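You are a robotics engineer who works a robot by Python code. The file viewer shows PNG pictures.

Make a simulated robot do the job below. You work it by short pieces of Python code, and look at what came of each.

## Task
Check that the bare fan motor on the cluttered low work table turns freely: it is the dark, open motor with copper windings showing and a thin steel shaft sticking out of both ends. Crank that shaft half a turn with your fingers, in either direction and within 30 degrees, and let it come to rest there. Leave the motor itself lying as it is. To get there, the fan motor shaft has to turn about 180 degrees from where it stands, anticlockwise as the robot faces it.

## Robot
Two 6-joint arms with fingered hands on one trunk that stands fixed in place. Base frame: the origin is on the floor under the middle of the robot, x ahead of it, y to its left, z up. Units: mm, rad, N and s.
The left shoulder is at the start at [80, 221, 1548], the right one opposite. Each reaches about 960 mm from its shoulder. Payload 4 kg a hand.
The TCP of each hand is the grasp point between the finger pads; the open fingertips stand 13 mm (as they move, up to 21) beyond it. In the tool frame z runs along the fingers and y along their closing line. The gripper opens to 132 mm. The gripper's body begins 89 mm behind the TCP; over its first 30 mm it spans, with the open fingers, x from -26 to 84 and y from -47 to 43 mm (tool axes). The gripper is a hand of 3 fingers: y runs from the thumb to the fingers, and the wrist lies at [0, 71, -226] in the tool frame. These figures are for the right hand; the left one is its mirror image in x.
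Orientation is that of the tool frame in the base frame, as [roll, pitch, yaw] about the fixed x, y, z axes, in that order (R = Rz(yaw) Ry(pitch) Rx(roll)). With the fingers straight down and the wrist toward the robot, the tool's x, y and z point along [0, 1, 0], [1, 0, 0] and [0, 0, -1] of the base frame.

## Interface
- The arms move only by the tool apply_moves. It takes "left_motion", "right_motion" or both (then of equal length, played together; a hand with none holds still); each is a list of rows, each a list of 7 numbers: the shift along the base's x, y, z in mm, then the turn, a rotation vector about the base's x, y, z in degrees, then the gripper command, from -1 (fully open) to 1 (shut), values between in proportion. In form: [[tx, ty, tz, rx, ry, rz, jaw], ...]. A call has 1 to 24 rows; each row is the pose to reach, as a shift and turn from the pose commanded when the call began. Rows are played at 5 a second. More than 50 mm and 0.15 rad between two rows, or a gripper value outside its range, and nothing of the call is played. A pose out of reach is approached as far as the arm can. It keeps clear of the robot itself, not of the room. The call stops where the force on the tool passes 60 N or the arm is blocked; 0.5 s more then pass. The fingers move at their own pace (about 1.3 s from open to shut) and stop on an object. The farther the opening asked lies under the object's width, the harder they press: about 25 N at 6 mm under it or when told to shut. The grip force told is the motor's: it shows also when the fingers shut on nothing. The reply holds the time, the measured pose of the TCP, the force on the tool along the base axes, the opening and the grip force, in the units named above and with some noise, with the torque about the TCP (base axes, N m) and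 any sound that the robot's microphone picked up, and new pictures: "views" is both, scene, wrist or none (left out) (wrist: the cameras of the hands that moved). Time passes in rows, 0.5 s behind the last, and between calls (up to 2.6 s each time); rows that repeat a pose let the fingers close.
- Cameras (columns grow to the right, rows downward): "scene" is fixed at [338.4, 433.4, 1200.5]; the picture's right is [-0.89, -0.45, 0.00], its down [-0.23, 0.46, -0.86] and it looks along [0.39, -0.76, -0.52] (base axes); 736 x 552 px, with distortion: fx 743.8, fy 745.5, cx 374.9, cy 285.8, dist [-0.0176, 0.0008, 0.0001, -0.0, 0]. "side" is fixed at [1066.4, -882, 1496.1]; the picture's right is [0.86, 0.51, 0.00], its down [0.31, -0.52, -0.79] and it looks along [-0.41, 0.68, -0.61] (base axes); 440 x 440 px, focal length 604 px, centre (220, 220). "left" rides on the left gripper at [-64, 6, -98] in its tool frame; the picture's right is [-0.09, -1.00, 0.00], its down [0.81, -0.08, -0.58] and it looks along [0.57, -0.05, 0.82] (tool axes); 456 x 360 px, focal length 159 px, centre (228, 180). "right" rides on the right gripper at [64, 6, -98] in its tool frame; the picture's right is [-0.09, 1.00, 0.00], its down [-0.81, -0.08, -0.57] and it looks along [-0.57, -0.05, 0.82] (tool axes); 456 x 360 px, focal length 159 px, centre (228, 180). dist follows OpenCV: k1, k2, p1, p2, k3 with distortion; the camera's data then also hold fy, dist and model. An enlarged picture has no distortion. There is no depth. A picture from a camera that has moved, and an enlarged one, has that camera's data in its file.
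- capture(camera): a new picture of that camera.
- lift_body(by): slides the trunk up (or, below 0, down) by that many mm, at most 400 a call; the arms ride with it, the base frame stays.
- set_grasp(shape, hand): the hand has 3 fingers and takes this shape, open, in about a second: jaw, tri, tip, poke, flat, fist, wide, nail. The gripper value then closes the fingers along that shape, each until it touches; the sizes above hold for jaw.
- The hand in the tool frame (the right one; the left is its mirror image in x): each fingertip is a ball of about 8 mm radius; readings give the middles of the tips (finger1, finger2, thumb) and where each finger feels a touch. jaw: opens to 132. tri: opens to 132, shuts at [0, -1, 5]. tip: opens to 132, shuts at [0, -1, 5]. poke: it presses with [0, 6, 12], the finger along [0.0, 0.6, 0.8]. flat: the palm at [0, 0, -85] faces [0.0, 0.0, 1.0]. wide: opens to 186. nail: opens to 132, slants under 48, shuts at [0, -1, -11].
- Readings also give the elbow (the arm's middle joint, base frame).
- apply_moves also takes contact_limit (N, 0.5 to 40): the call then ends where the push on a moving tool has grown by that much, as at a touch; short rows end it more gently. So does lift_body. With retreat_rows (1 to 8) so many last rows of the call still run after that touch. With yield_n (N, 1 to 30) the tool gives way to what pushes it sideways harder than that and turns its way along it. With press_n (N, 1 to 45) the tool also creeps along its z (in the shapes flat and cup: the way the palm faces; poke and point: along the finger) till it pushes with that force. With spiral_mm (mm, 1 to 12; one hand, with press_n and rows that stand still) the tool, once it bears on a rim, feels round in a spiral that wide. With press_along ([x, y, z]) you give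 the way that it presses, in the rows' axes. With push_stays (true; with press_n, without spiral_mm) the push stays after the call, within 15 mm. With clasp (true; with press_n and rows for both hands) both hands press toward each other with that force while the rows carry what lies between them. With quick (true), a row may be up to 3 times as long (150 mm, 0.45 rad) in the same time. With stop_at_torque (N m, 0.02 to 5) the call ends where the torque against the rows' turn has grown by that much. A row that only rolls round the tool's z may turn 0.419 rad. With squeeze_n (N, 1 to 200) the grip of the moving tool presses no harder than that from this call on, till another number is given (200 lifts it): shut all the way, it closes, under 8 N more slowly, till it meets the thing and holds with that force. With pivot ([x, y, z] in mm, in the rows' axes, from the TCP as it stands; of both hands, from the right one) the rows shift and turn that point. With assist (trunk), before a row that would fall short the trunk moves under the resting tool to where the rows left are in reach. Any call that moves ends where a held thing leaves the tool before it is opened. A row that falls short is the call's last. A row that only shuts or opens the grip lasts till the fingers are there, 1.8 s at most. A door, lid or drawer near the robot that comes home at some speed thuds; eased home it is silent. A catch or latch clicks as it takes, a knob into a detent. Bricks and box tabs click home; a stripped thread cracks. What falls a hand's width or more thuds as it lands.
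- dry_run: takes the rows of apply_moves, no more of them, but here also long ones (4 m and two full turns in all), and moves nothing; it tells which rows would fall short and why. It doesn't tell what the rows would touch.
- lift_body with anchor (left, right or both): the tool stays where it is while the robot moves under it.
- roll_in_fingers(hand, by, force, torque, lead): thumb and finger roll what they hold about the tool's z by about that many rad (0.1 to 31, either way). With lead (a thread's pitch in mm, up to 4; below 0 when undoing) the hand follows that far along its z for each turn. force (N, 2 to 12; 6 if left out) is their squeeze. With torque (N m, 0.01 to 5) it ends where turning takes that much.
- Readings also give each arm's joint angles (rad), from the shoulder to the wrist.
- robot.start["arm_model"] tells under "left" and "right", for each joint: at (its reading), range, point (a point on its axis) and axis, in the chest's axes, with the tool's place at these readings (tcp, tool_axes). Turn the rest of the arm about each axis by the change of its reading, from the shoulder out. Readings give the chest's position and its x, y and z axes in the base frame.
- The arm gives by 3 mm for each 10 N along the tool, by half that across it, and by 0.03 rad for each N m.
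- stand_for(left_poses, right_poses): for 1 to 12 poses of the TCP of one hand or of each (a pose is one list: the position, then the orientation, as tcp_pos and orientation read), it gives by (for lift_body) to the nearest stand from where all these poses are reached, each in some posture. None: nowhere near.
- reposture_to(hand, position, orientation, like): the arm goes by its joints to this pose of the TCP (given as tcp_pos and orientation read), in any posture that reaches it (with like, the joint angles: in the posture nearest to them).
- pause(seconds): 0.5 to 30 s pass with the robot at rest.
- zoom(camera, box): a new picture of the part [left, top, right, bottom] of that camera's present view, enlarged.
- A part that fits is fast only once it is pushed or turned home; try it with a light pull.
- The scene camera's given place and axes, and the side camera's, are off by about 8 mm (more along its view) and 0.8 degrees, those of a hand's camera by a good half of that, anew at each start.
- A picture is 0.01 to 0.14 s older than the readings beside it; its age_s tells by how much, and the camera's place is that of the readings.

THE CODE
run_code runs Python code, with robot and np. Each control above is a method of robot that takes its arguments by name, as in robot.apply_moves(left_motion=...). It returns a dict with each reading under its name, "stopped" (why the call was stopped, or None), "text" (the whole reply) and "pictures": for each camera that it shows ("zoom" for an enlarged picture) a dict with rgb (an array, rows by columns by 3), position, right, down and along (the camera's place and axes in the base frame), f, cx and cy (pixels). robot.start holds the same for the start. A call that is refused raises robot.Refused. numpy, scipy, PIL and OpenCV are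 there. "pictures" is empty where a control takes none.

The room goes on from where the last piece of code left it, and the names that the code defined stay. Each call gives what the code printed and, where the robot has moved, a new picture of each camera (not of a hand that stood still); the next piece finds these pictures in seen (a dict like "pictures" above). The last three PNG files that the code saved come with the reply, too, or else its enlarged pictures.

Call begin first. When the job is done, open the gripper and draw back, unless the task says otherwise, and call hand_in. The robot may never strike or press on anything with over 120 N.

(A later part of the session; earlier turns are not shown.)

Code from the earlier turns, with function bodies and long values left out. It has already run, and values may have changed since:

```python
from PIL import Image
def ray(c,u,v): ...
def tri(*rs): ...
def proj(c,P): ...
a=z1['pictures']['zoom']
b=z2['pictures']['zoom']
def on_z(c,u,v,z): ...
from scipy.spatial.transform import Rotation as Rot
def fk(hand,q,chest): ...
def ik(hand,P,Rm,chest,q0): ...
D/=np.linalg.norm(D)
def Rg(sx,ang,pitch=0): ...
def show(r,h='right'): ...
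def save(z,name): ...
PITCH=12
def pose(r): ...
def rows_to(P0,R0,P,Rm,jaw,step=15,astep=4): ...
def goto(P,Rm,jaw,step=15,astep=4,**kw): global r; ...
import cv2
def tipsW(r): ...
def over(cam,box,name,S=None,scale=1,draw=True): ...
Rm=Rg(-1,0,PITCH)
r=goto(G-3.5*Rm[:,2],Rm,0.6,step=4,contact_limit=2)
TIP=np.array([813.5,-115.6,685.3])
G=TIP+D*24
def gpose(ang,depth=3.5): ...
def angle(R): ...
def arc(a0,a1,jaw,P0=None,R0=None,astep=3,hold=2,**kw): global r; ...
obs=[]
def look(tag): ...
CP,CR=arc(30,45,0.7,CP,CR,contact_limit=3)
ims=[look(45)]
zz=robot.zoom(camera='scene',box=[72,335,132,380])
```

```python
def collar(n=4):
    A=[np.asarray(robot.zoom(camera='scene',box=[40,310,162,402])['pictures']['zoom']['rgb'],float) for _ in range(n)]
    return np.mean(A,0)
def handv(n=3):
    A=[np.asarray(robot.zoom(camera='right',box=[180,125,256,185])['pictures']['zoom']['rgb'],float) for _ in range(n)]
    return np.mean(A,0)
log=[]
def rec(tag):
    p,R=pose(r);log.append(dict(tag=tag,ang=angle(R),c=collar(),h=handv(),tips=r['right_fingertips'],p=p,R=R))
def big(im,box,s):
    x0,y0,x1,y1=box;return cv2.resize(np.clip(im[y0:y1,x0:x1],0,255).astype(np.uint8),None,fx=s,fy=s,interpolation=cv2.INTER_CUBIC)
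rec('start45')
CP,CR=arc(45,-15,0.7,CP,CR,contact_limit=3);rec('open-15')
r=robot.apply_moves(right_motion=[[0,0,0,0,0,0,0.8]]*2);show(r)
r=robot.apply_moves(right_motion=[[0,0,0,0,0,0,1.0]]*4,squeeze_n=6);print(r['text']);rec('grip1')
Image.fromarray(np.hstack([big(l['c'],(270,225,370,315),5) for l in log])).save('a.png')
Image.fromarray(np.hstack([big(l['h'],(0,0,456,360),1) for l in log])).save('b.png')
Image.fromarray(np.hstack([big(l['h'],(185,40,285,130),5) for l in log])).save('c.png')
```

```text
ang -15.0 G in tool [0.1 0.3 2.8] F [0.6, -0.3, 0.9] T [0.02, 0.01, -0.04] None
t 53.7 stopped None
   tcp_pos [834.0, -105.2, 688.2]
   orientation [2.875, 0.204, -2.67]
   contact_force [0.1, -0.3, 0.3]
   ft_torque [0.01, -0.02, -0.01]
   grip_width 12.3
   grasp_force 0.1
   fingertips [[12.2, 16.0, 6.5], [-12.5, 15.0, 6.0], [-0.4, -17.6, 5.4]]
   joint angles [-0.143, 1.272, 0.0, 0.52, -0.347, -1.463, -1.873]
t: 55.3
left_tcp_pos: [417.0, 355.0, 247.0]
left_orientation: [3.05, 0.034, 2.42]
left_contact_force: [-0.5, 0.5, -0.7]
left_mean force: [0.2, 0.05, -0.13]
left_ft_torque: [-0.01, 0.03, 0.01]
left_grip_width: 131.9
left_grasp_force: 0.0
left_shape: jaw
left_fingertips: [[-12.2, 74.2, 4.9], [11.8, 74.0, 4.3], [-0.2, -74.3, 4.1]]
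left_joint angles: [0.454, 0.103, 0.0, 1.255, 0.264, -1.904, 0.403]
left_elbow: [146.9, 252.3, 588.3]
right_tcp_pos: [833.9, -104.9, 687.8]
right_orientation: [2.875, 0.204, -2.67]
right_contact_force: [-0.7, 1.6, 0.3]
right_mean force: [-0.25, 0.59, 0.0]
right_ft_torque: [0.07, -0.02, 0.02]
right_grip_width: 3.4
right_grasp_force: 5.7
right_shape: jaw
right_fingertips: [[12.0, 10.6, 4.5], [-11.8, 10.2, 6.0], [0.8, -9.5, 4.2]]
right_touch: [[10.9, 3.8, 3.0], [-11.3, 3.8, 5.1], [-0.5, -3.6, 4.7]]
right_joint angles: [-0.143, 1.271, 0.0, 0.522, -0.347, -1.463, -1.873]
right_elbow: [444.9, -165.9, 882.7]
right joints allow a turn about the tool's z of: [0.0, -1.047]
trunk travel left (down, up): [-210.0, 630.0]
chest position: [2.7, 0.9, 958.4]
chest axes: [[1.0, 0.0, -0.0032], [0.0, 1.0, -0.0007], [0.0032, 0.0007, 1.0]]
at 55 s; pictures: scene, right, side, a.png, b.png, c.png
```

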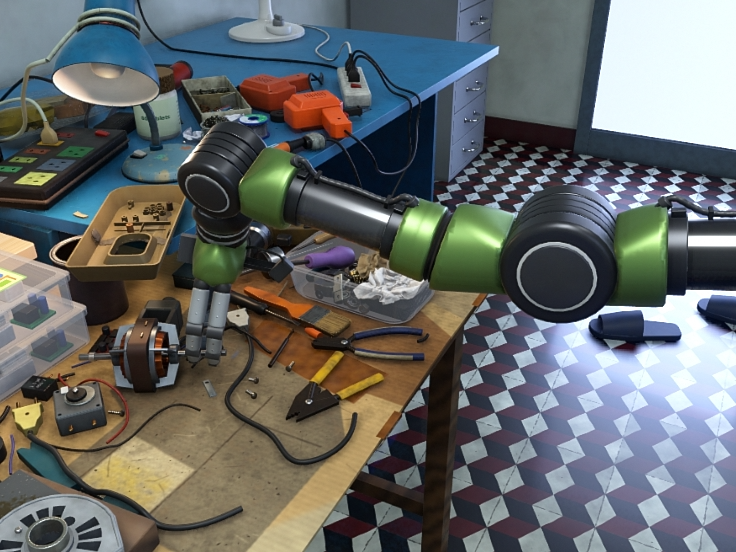

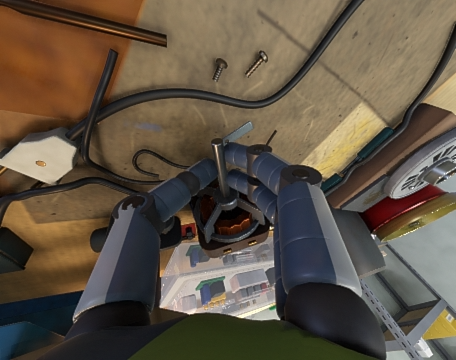

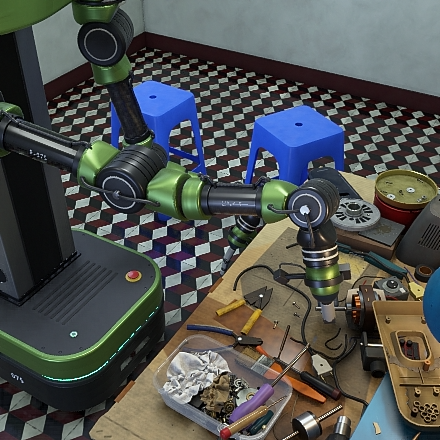

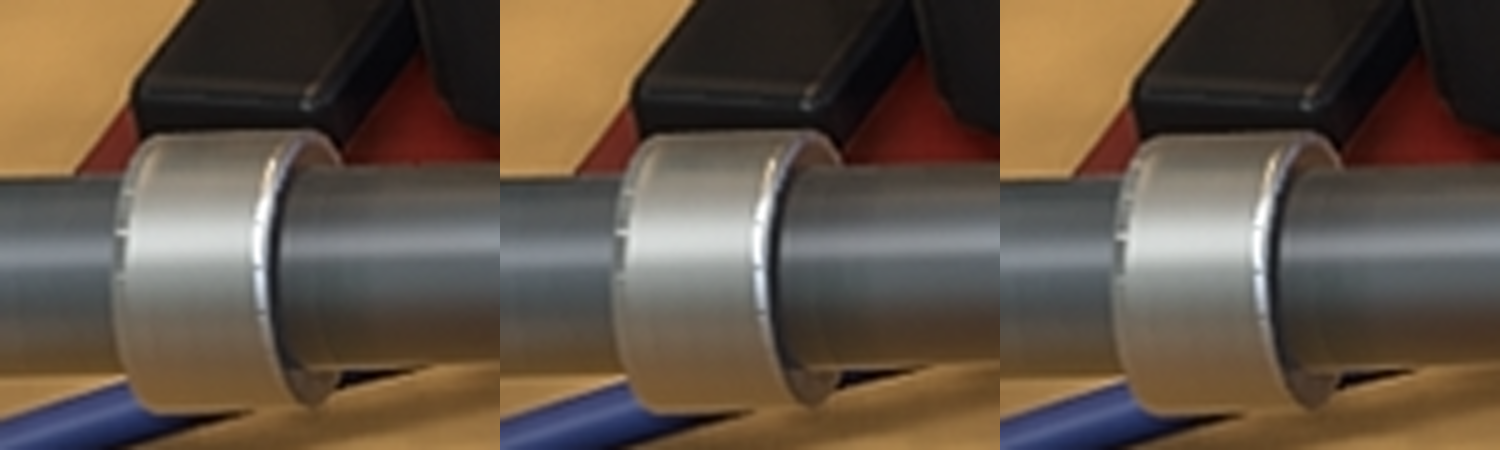

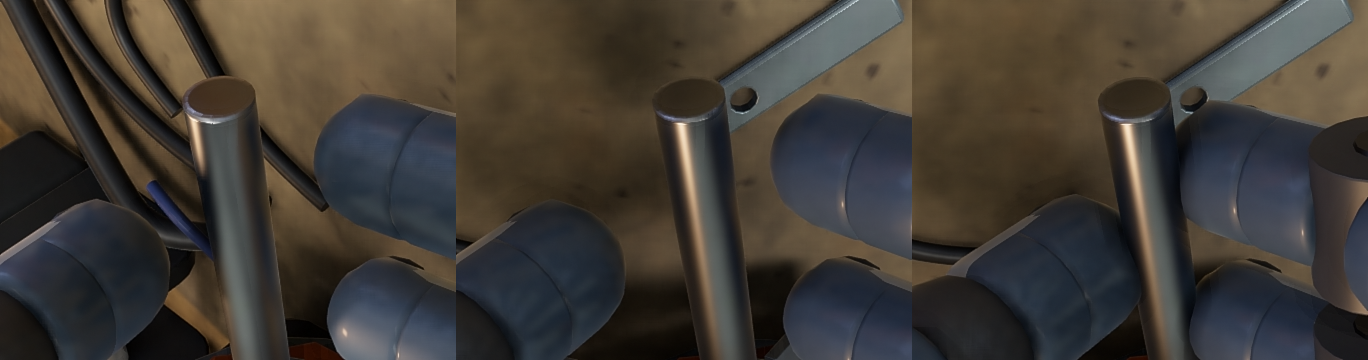

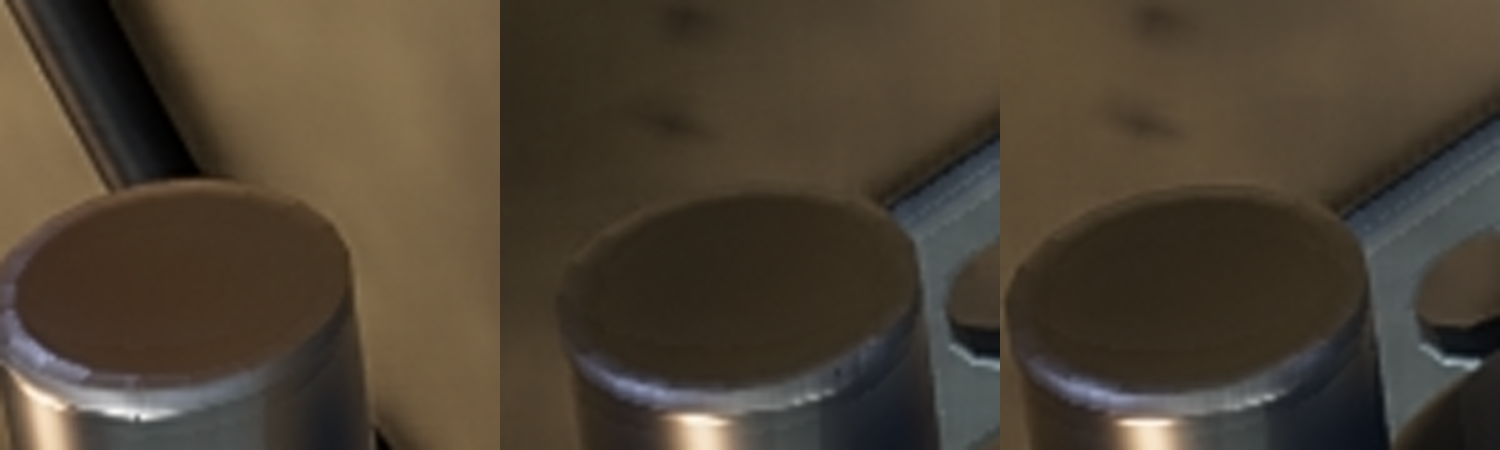

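```python
import time
t0=time.time()
def rec(tag):
    p,R=pose(r);log.append(dict(tag=tag,ang=angle(R),c=collar(2),h=handv(1),tips=r['right_fingertips'],p=p,R=R,touch=r.get('right_touch')))
a_=-15
for k in range(6):
    CP,CR=arc(a_,a_+4,1.0,CP,CR,astep=2,hold=1);a_+=4;rec('s1');print('    ',r['right_grip_width'],r['right_fingertips'],r.get('right_touch'))
    if r['stopped'] or np.linalg.norm(r['right_contact_force'])>6: break
print(time.time()-t0)
Image.fromarray(np.hstack([big(l['c'],(285,240,345,315),5) for l in log[1:]])).save('a.png')
```

```text
ang -11.0 G in tool [-0.7  0.6  3.3] F [0.9, -0.5, 0.2] T [-0.02, 0.01, 0.04] None
     3.4 [[12.0, 10.6, 4.5], [-11.8, 10.2, 6.0], [-0.4, -11.9, 4.4]] [[11.3, 3.0, 2.3], [-10.4, 4.6, 5.5], [-0.4, -4.4, 4.1]]
ang -6.7 G in tool [-0.1 -1.4  2.3] F [2.6, 0.2, 1.5] T [0.04, 0.01, 0.03] None
     3.4 [[12.0, 10.6, 4.5], [-11.8, 10.2, 6.0], [-0.4, -11.9, 4.4]] [[11.6, 2.2, 3.2], [-11.1, 4.2, 5.9], [-0.4, -3.3, 4.5]]
ang -3.0 G in tool [-0.2 -1.7  2.3] F [2.4, 0.5, 1.0] T [0.05, 0.0, -0.01] None
     3.4 [[12.0, 10.6, 4.5], [-11.8, 10.2, 6.0], [-0.4, -11.9, 4.4]] [[11.1, 2.7, 2.8], [-10.8, 3.3, 6.2], [0.3, -4.5, 4.1]]
ang 1.0 G in tool [-0.5  1.1  3.4] F [0.5, -0.7, -0.3] T [-0.01, 0.02, 0.04] None
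     3.4 [[12.0, 10.6, 4.5], [-11.8, 10.2, 6.0], [-0.4, -11.9, 4.4]] [[10.1, 3.0, 3.1], [-10.6, 4.4, 6.2], [0.4, -3.9, 3.8]]
ang 4.8 G in tool [-0.4  1.1  3.2] F [-0.9, -0.5, -0.1] T [0.02, -0.02, 0.07] None
     3.4 [[11.8, 9.0, 5.0], [-11.8, 10.2, 6.0], [-0.4, -11.9, 4.4]] [[10.6, 3.8, 3.1], [-11.4, 3.5, 6.7], [0.1, -4.1, 4.3]]
ang 8.8 G in tool [-0.4  1.2  2.8] F [-2.2, -0.3, 1.0] T [0.04, -0.01, 0.01] None
     3.4 [[11.8, 9.0, 5.0], [-11.8, 10.2, 6.0], [-0.4, -11.9, 4.4]] [[10.6, 4.0, 3.0], [-11.6, 3.9, 5.7], [0.0, -3.8, 4.0]]
61.34464406967163
at 61 s; pictures: scene, right, side
```

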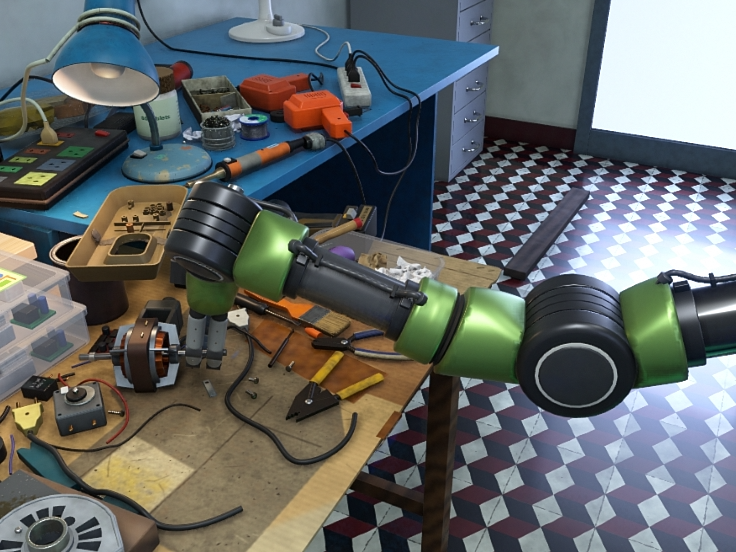

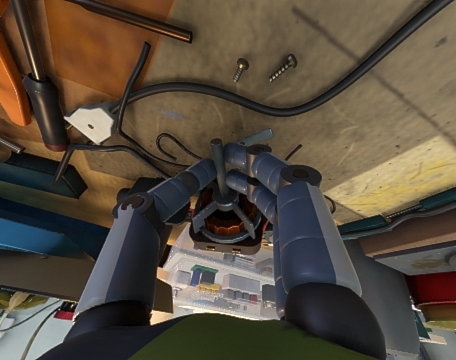

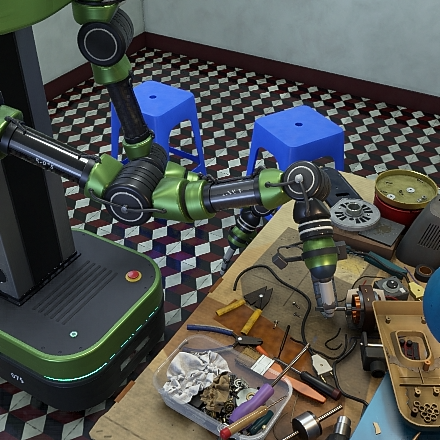

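```python
def grid(ims,n):
    ims=list(ims)
    while len(ims)%n: ims.append(np.zeros_like(ims[0]))
    return np.vstack([np.hstack(ims[i:i+n]) for i in range(0,len(ims),n)])
def lab(im,t):
    im=im.copy();cv2.putText(im,t,(3,14),cv2.FONT_HERSHEY_SIMPLEX,.5,(255,255,0),1);return im
Image.fromarray(grid([lab(big(l['c'],(285,245,340,312),6),'%s %.0f'%(l['tag'],l['ang'])) for l in log[1:]],4)).save('g1.png')
```

```text
at 61 s; pictures: g1.png
```

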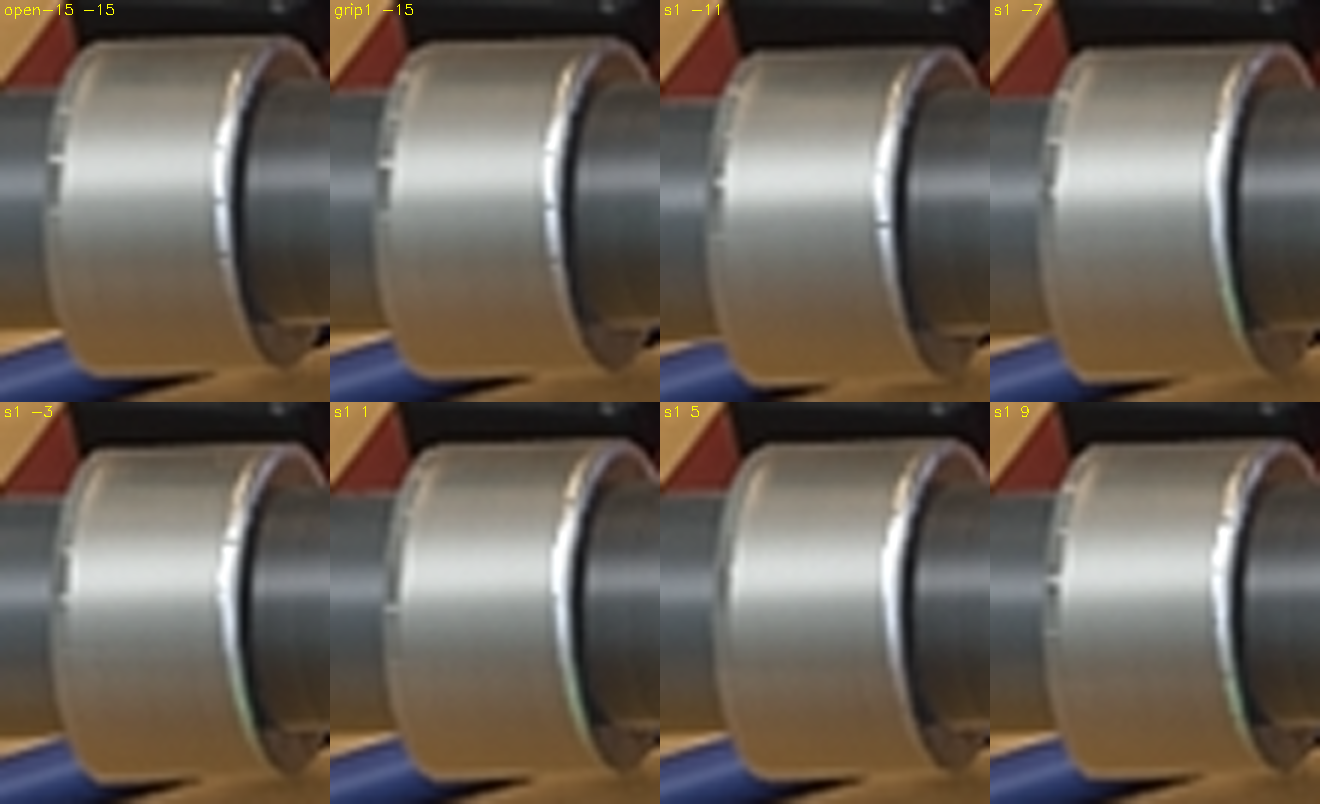

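```python
for k in range(2):
    CP,CR=arc(a_,a_+18,1.0,CP,CR,astep=2,hold=1);a_+=18;rec('s1');print('    ',r['right_grip_width'],r['right_fingertips'],r.get('right_touch'))
    if r['stopped'] or np.linalg.norm(r['right_contact_force'])>6: break
r=robot.apply_moves(right_motion=[[0,0,0,0,0,0,0.7]]*3);show(r);rec('open')
Image.fromarray(grid([lab(big(l['c'],(285,245,340,312),6),'%s %.0f'%(l['tag'],l['ang'])) for l in log[-4:]],4)).save('g2.png')
```

```text
ang 26.9 G in tool [-1.  -1.   3.4] F [-0.9, -1.0, 0.5] T [0.04, 0.01, 0.01] None
     4.5 [[12.0, 10.6, 5.3], [-11.8, 10.2, 6.0], [0.4, -11.1, 2.8]] [[11.6, 3.5, 3.0], [-11.5, 3.8, 6.1], [0.9, -3.9, 3.2]]
ang 45.2 G in tool [-0.5  0.4  4.5] F [1.6, 0.4, 0.0] T [-0.02, -0.02, 0.04] None
     2.5 [[12.5, 9.7, 6.0], [-11.8, 10.2, 6.0], [0.8, -10.3, 4.9]] [[11.5, 3.8, 2.6], [-11.1, 3.3, 6.1], [0.2, -3.6, 3.2]]
t 67.2 stopped None
   tcp_pos [831.7, -101.6, 688.7]
   orientation [-2.342, 0.148, -2.463]
   contact_force [0.4, 0.4, 0.2]
   ft_torque [0.05, 0.0, -0.02]
   grip_width 18.8
   grasp_force 0.1
   fingertips [[12.7, 17.6, 5.9], [-12.1, 18.0, 4.8], [0.3, -18.4, 3.6]]
   joint angles [-0.424, 0.918, 0.0, 0.862, -1.443, -1.326, -1.655]
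at 67 s; pictures: scene, right, side, g2.png
```

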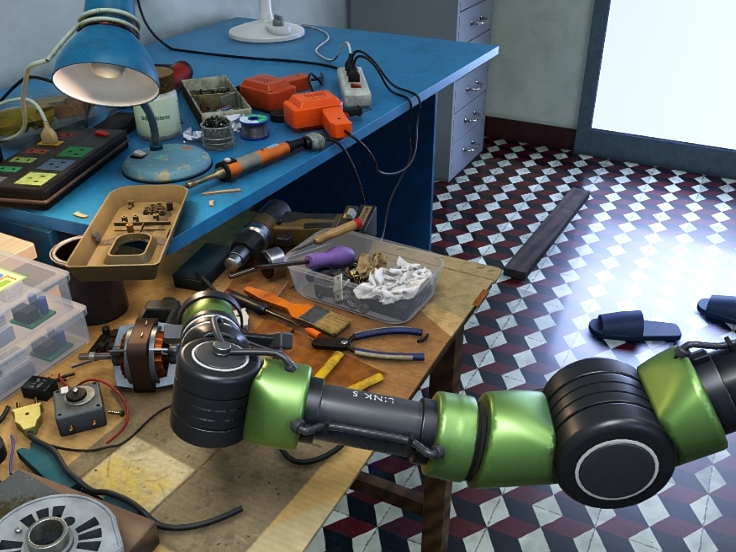

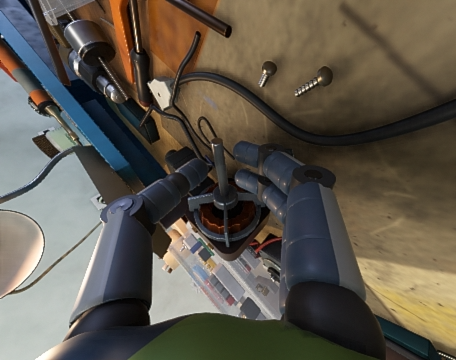

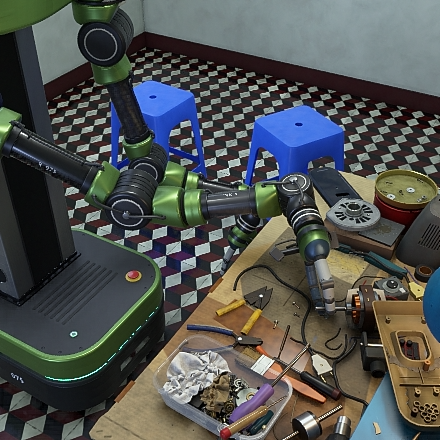

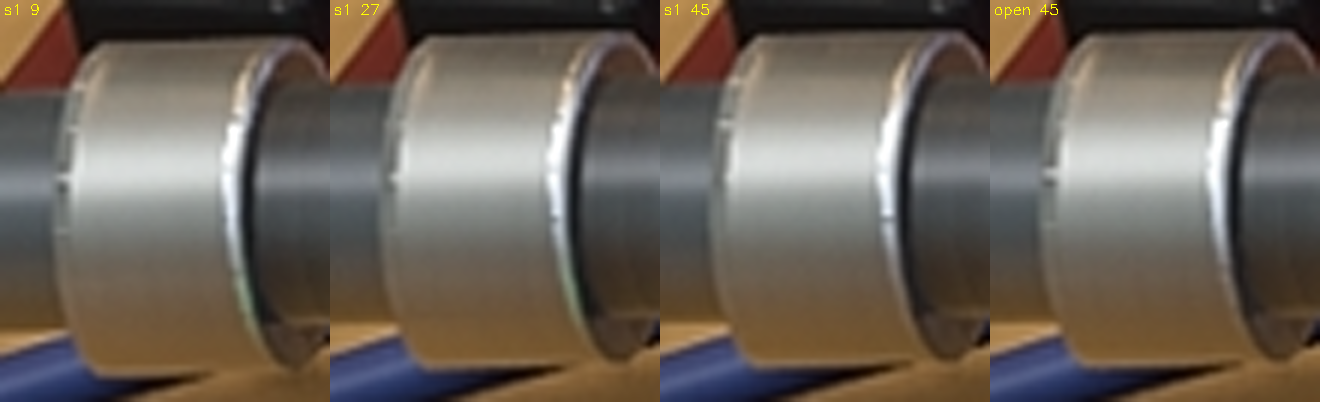

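```python
def stroke(a0,steps,tag):
    global r,CP,CR,a_
    CP,CR=arc(a_,a0,0.7,CP,CR,contact_limit=3);a_=a0
    if r['stopped']: return
    rec('open')
    r=robot.apply_moves(right_motion=[[0,0,0,0,0,0,0.8]]*2)
    r=robot.apply_moves(right_motion=[[0,0,0,0,0,0,1.0]]*4,squeeze_n=6);rec('grip')
    print('grip',r['right_grip_width'],r['right_grasp_force'],r['right_fingertips'],r.get('right_touch'),r['right_contact_force'])
    if not r.get('right_touch') or len(r['right_touch'])<3 or any(t is None for t in r['right_touch']): print('touch lacking');return
    for s in steps:
        CP,CR=arc(a_,a_+s,1.0,CP,CR,astep=2,hold=1);a_+=s;rec(tag);print('    ',r['right_grip_width'],r['right_fingertips'],r.get('right_touch'))
        if r['stopped'] or np.linalg.norm(r['right_contact_force'])>6: return
    r=robot.apply_moves(right_motion=[[0,0,0,0,0,0,0.7]]*3);rec('open');print('open',r['right_grip_width'])
n0=len(log)
stroke(-15,[6,18,18,18],'s2')
Image.fromarray(grid([lab(big(l['c'],(285,245,340,312),6),'%s %.0f'%(l['tag'],l['ang'])) for l in log[n0-1:]],4)).save('g3.png')
```

```text
ang -14.9 G in tool [-0.8 -1.3  2.5] F [-0.2, -1.3, 0.6] T [-0.04, 0.02, 0.01] None
grip 4.9 6.1 [[12.0, 9.8, 5.8], [-12.4, 10.4, 4.9], [-0.2, -10.9, 4.3]] [[11.2, 3.6, 2.7], [-10.6, 5.2, 5.1], [-0.1, -3.5, 3.8]] [-0.4, 0.7, -0.4]
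ang -9.1 G in tool [-1.1 -1.5  2.7] F [1.7, 0.3, 0.6] T [0.02, -0.04, 0.01] None
     4.9 [[12.1, 8.7, 5.3], [-12.4, 10.4, 4.9], [-0.2, -10.9, 4.3]] [[10.8, 2.9, 3.4], [-11.4, 3.8, 4.8], [0.1, -3.8, 4.6]]
ang 9.0 G in tool [-1.2 -0.5  3.1] F [-1.0, 0.2, 0.0] T [0.02, 0.01, 0.03] None
     4.5 [[12.1, 8.7, 5.3], [-12.4, 10.4, 4.9], [-0.2, -10.9, 4.3]] [[10.7, 4.3, 2.7], [-10.9, 4.6, 5.3], [0.2, -3.9, 3.7]]
ang 26.9 G in tool [ 0.3 -1.1  3.6] F [-0.7, -0.7, -0.3] T [-0.02, 0.02, 0.01] None
     4.5 [[12.1, 8.7, 5.3], [-12.4, 10.4, 4.9], [-0.2, -10.9, 4.3]] [[10.7, 2.5, 3.8], [-11.3, 3.1, 5.2], [-0.4, -4.5, 3.4]]
ang 45.2 G in tool [-1.4 -1.   3.9] F [0.0, 0.0, -0.5] T [0.01, 0.02, 0.03] None
     4.5 [[12.1, 8.7, 5.3], [-12.4, 10.4, 4.9], [-0.2, -10.9, 4.3]] [[11.4, 3.3, 3.2], [-11.6, 4.0, 5.6], [0.0, -4.1, 3.5]]
open 19.1
at 85 s; pictures: scene, side, g3.png
```

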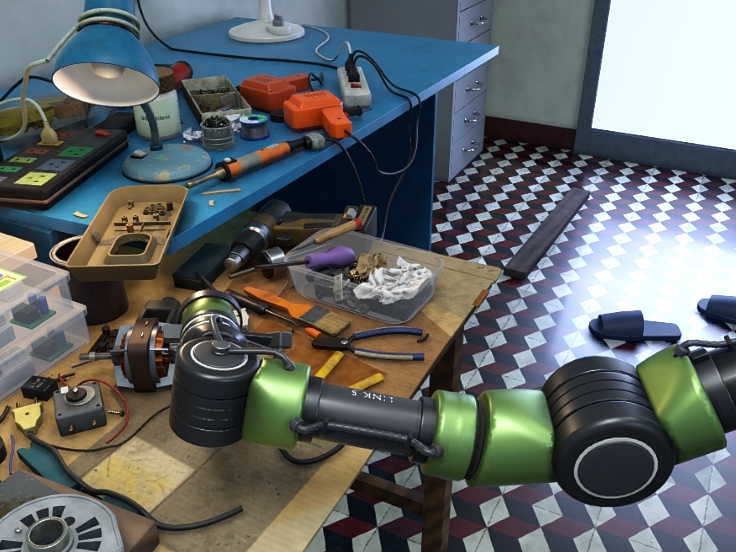

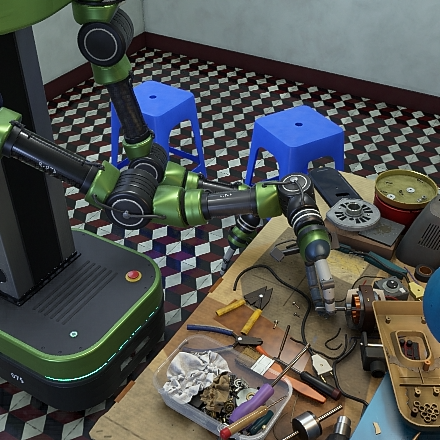

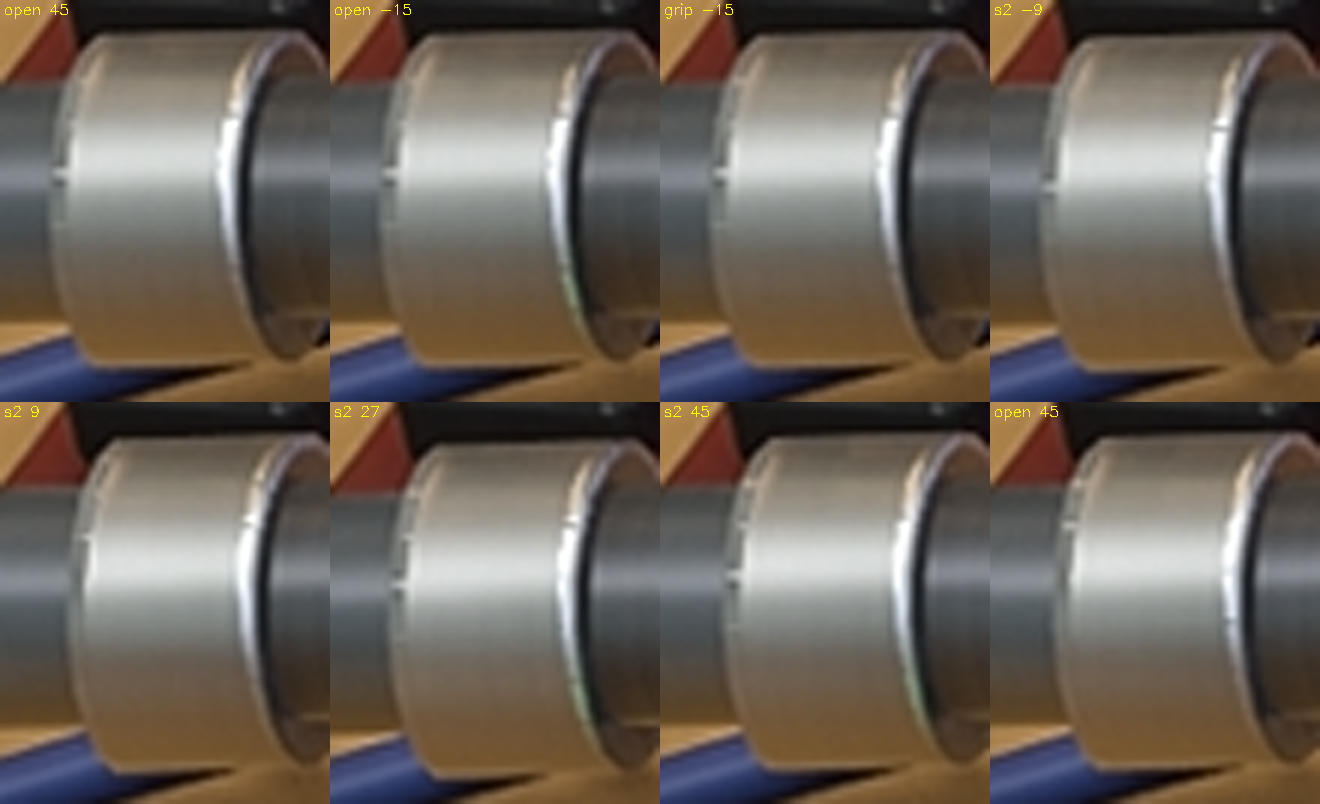

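```python
n0=len(log)
stroke(-15,[6]*10,'s3')
Image.fromarray(grid([lab(big(l['c'],(285,245,340,312),6),'%s %.0f'%(l['tag'],l['ang'])) for l in log[n0:n0+8]],4)).save('g4.png')
Image.fromarray(grid([lab(big(l['c'],(285,245,340,312),6),'%s %.0f'%(l['tag'],l['ang'])) for l in log[n0+8:]],4)).save('g5.png')
```

```text
ang -15.0 G in tool [-1.   0.8  3.7] F [0.2, -0.2, -0.3] T [0.0, -0.01, -0.05] None
grip 3.1 6.7 [[12.0, 9.0, 4.9], [-12.1, 10.0, 4.7], [-0.2, -10.9, 3.8]] [[11.0, 3.5, 1.9], [-11.0, 3.7, 5.8], [-0.5, -4.1, 3.3]] [0.3, -0.3, 0.1]
ang -8.8 G in tool [ 0.2 -0.7  4. ] F [1.1, 1.3, -0.1] T [0.04, -0.02, 0.01] None
     3.6 [[12.0, 9.0, 4.9], [-12.1, 10.0, 4.7], [-0.2, -10.9, 3.8]] [[10.8, 4.0, 1.7], [-10.4, 3.2, 4.7], [-0.1, -4.3, 3.4]]
ang -2.7 G in tool [-0.2  0.5  2.6] F [1.0, 0.9, 0.1] T [-0.02, -0.01, 0.04] None
     3.6 [[12.0, 9.0, 4.9], [-12.1, 10.0, 4.7], [-0.2, -10.9, 3.8]] [[11.2, 3.0, 1.9], [-11.6, 3.6, 4.8], [0.4, -3.4, 2.8]]
ang 2.9 G in tool [-0.5  0.4  2.7] F [1.8, 1.0, 0.6] T [0.0, 0.0, -0.01] None
     3.6 [[12.0, 9.0, 4.9], [-12.1, 10.0, 4.7], [-0.2, -10.9, 3.8]] [[11.6, 4.1, 1.9], [-11.2, 4.8, 5.1], [0.2, -3.3, 3.3]]
ang 9.1 G in tool [-0.3 -1.   3.2] F [-1.3, 0.1, -0.6] T [0.05, 0.01, 0.01] None
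     3.6 [[12.0, 9.0, 4.9], [-12.1, 10.0, 4.7], [0.5, -9.6, 4.1]] [[11.4, 4.5, 1.9], [-11.6, 4.2, 5.4], [-0.9, -3.6, 3.4]]
ang 15.0 G in tool [ 0.7 -0.1  2.8] F [-1.9, 0.2, -0.3] T [0.01, 0.0, -0.01] None
     3.4 [[12.0, 9.0, 4.9], [-12.1, 10.0, 4.7], [0.5, -9.6, 4.1]] [[11.1, 3.9, 2.1], [-11.2, 3.5, 5.6], [-0.4, -4.3, 3.4]]
ang 21.2 G in tool [-0.9 -0.6  2.7] F [-1.3, -0.3, -0.1] T [0.05, -0.03, 0.0] None
     3.4 [[12.0, 9.0, 4.9], [-12.1, 10.0, 4.7], [0.5, -9.6, 4.1]] [[11.3, 4.0, 1.7], [-11.7, 3.2, 5.5], [-0.4, -3.8, 3.2]]
ang 26.9 G in tool [-1.  -1.1  3. ] F [-0.6, -0.7, -0.5] T [0.03, -0.01, -0.01] None
     3.4 [[12.0, 9.0, 4.9], [-12.1, 10.0, 4.7], [0.5, -9.6, 4.1]] [[11.4, 3.6, 1.6], [-11.2, 3.8, 5.6], [0.5, -3.0, 3.0]]
ang 32.7 G in tool [-1.  -0.5  3.3] F [-0.2, 0.7, -0.4] T [0.01, 0.0, 0.0] None
     1.7 [[12.0, 9.5, 6.0], [-12.1, 9.9, 6.0], [0.5, -9.6, 4.1]] [[11.5, 3.5, 3.3], [-12.4, 3.9, 5.8], [-0.2, -3.1, 2.8]]
ang 38.8 G in tool [-0.5  0.8  4. ] F [-1.4, -0.9, 0.1] T [-0.01, 0.02, 0.01] None
     1.5 [[12.0, 9.5, 6.0], [-12.1, 9.9, 6.0], [0.1, -10.8, 2.9]] [[11.1, 3.5, 3.3], [-11.6, 3.8, 5.8], [0.1, -3.9, 3.7]]
ang 45.1 G in tool [ 0.4 -0.2  2.7] F [-1.5, -0.3, -0.4] T [-0.04, 0.06, 0.04] None
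     1.4 [[12.0, 9.5, 6.0], [-12.1, 9.9, 6.0], [0.1, -10.8, 2.9]] [[11.7, 3.2, 4.1], [-11.9, 3.6, 5.7], [-0.1, -4.4, 3.6]]
open 17.8
at 107 s; pictures: scene, side, g4.png, g5.png
```

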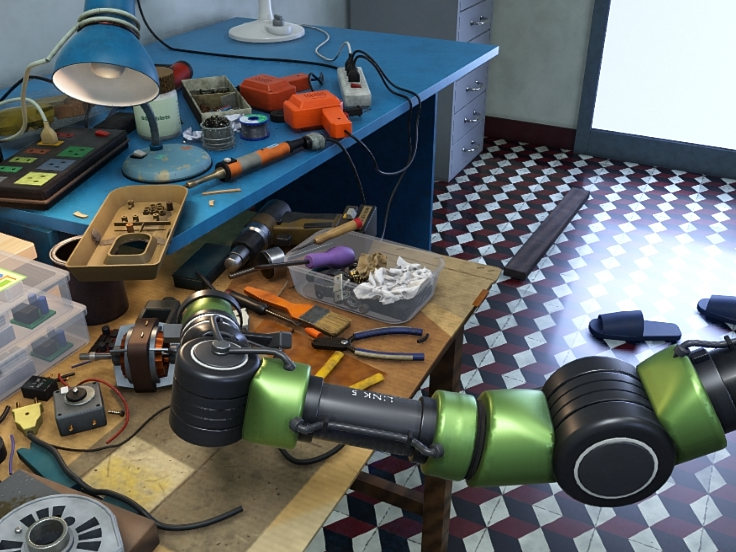

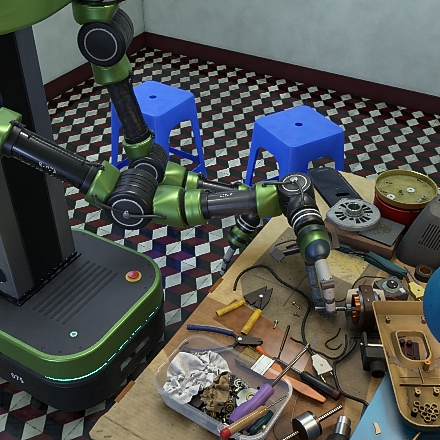

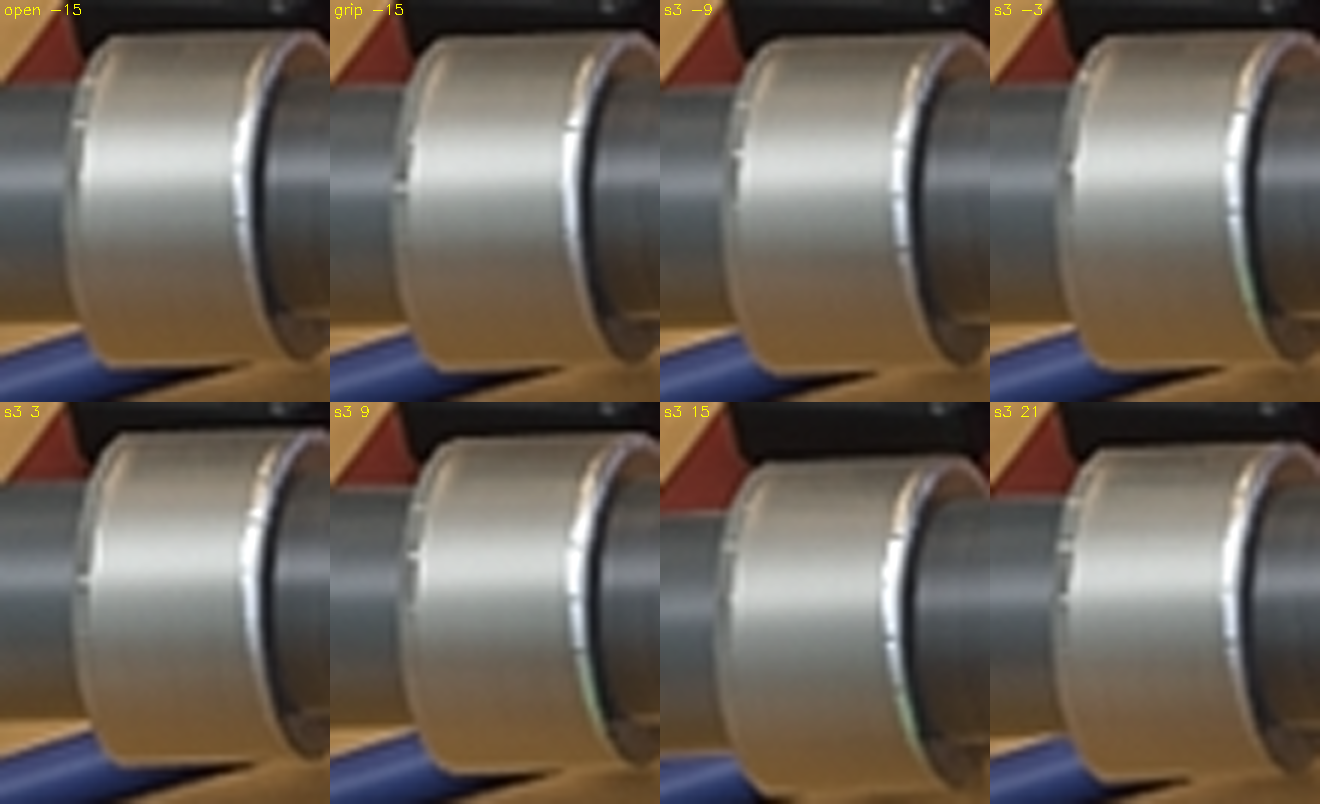

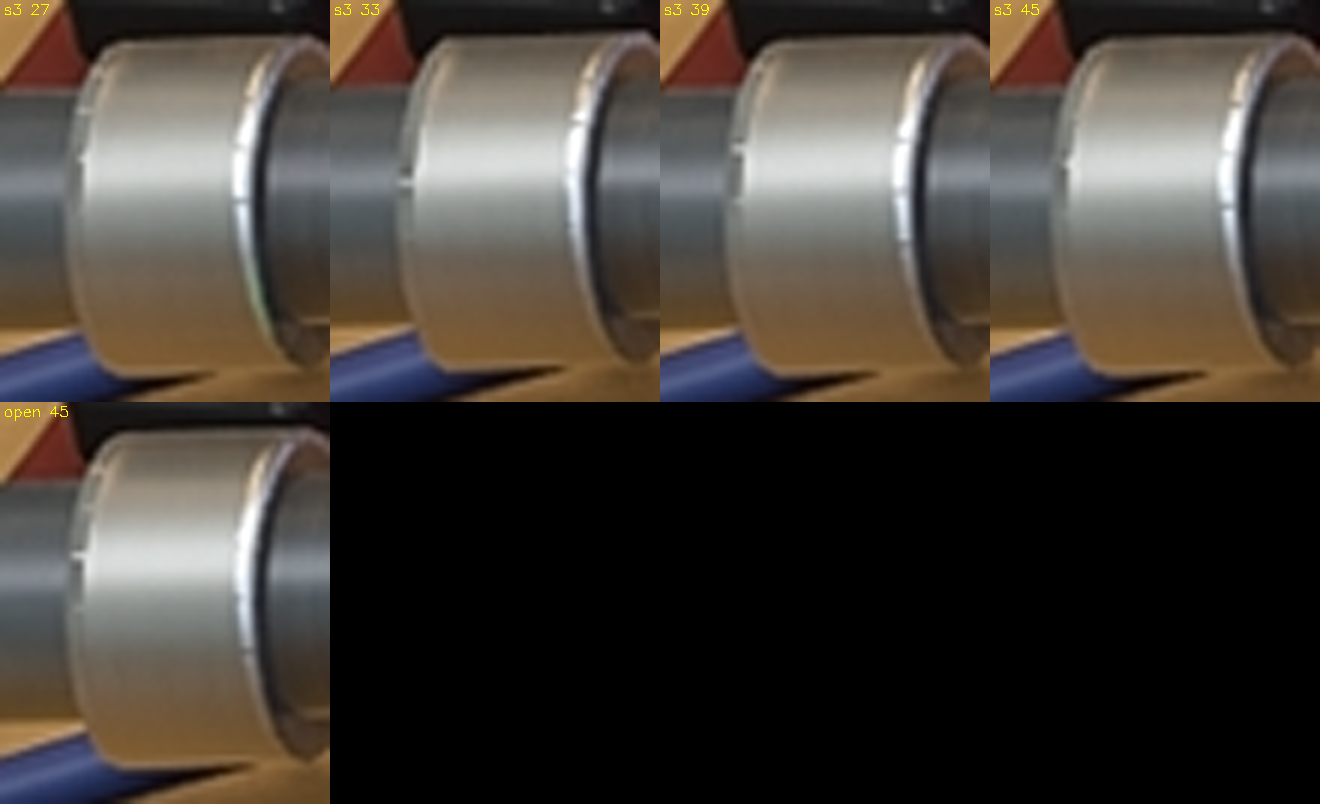

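```python
CP,CR=arc(45,15,0.62,CP,CR,contact_limit=3);a_=15
Rm=Rg(-1,15,PITCH)
r=goto(G-70*Rm[:,2],Rm,0.62,step=8,contact_limit=3)
if not r['stopped']:
    Rm=Rg(-1,0,30);P=np.array([680,-190,850.])
    print(robot.dry_run(right_motion=rows_to(*pose(r),P,Rm,0.62))['text'])
    r=goto(P,Rm,0.62)
    r=robot.apply_moves(right_motion=[[0,0,0,0,0,0,-1]]*2,squeeze_n=200)
    r=robot.pause(seconds=2);show(r);rec('end')
    f1=robot.zoom(camera='scene',box=[70,280,250,415])['pictures']['zoom'];f2=robot.zoom(camera='side',box=[300,260,410,370])['pictures']['zoom']
    Image.fromarray(np.hstack([a['rgb'],f1['rgb']]).astype(np.uint8)).save('e1.png')
    Image.fromarray(np.hstack([b['rgb'],f2['rgb']]).astype(np.uint8)).save('e2.png')
    Image.fromarray(grid([lab(big(l['c'],(285,245,340,312),6),l['tag']) for l in (log[0],log[-2],log[-1])],3)).save('e3.png')
```

```text
ang 15.2 G in tool [-0.1 -0.1  3.3] F [-0.4, 0.0, -0.4] T [0.02, 0.0, -0.01] None
goto err [ 0.3 -1.6  1.3] [ 0.12  0.1  -0.13] F [0.5, -0.6, -0.5] None
every row is in reach
right fingertips at the last pose, as now bent (base frame): [[663.0, -175.0, 838.0], [681.0, -165.0, 851.0], [692.0, -207.0, 845.0]]
goto err [ 1.3  0.7 -1.1] [-0.16  0.01  0.05] F [0.4, -0.9, 0.9] None
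t 119.2 stopped None
   tcp_pos [680.9, -189.8, 848.8]
   orientation [-3.139, 0.522, -2.615]
   contact_force [-0.4, 0.7, -0.5]
   ft_torque [0.0, 0.0, 0.03]
   grip_width 130.8
   grasp_force 0.1
   fingertips [[12.1, 72.9, 4.5], [-11.5, 74.0, 5.2], [-0.3, -74.3, 3.7]]
   joint angles [-0.077, 0.853, 0.0, 1.922, -0.469, -1.972, -2.194]
at 119 s; pictures: scene, right, side, e1.png, e2.png, e3.png
```

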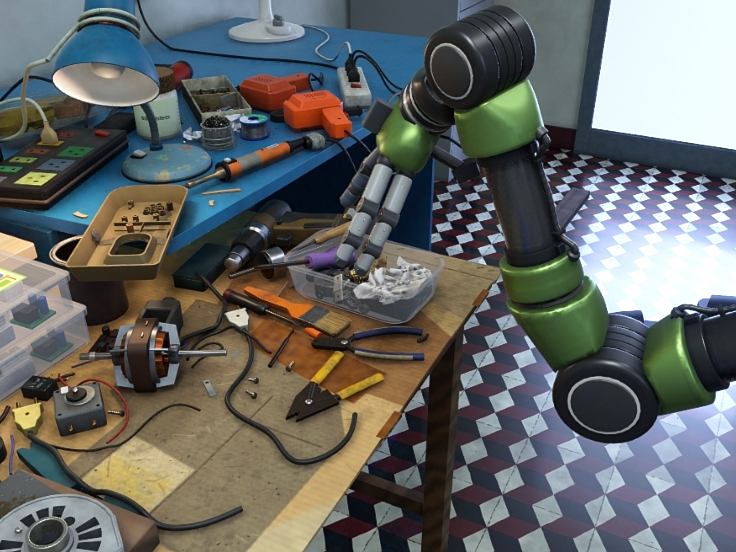

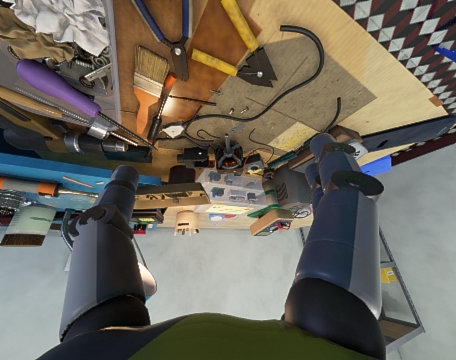

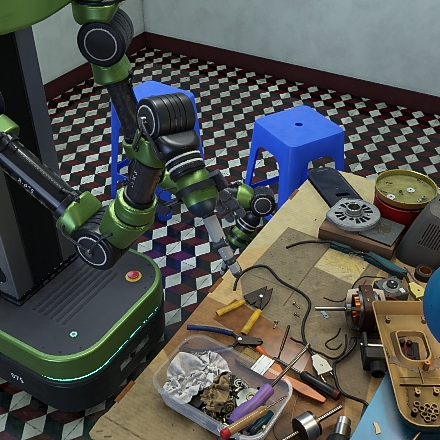

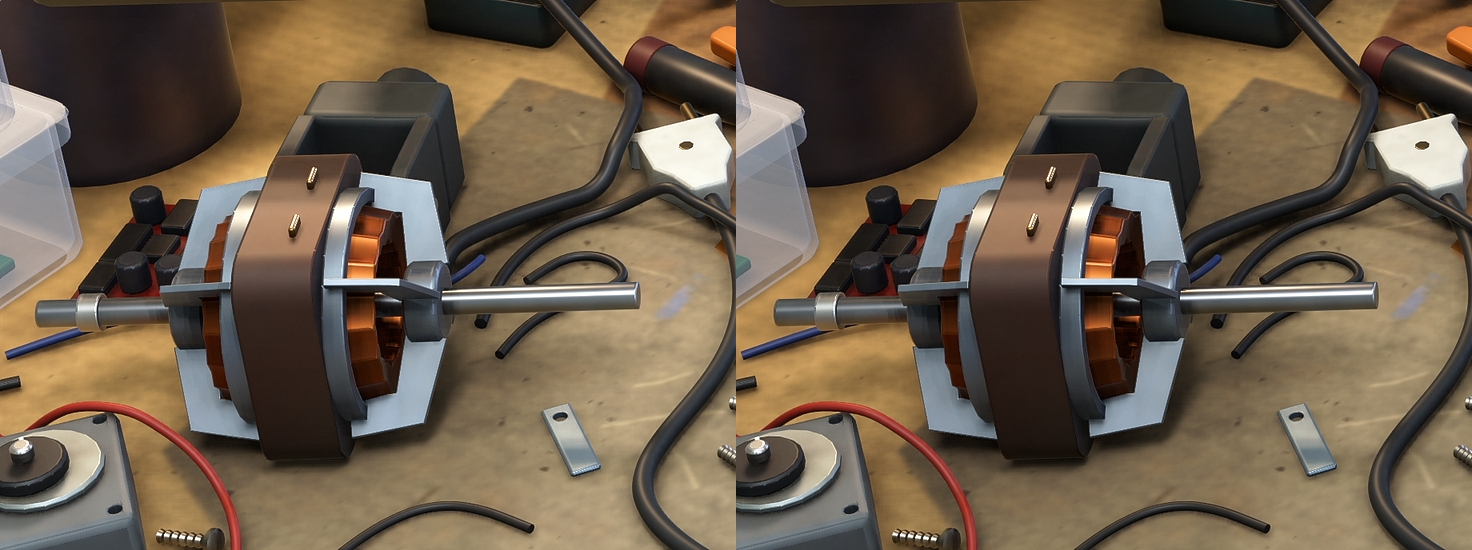

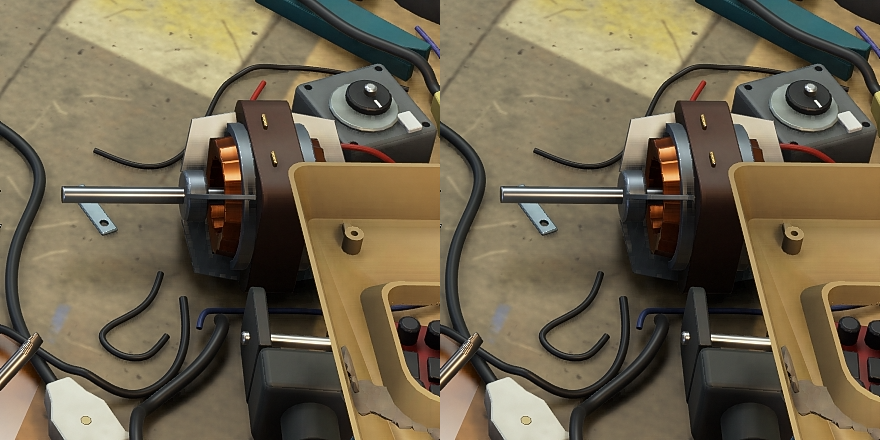

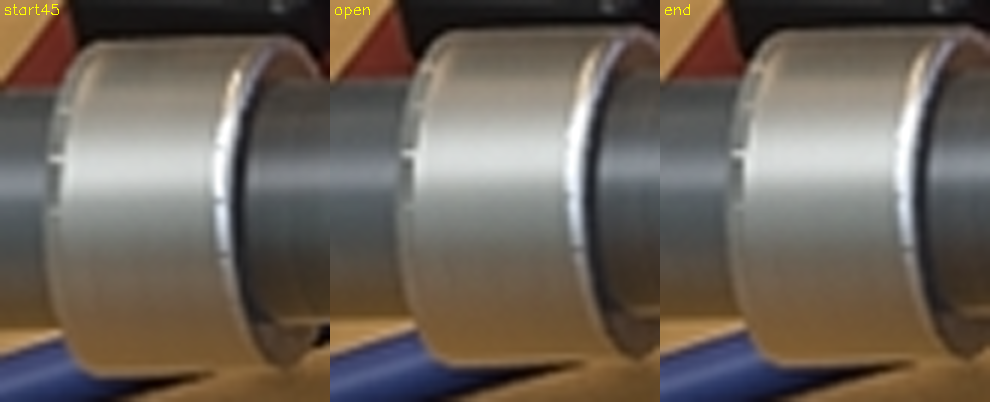

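Request:
hand_in()

```text
Handed in.
```

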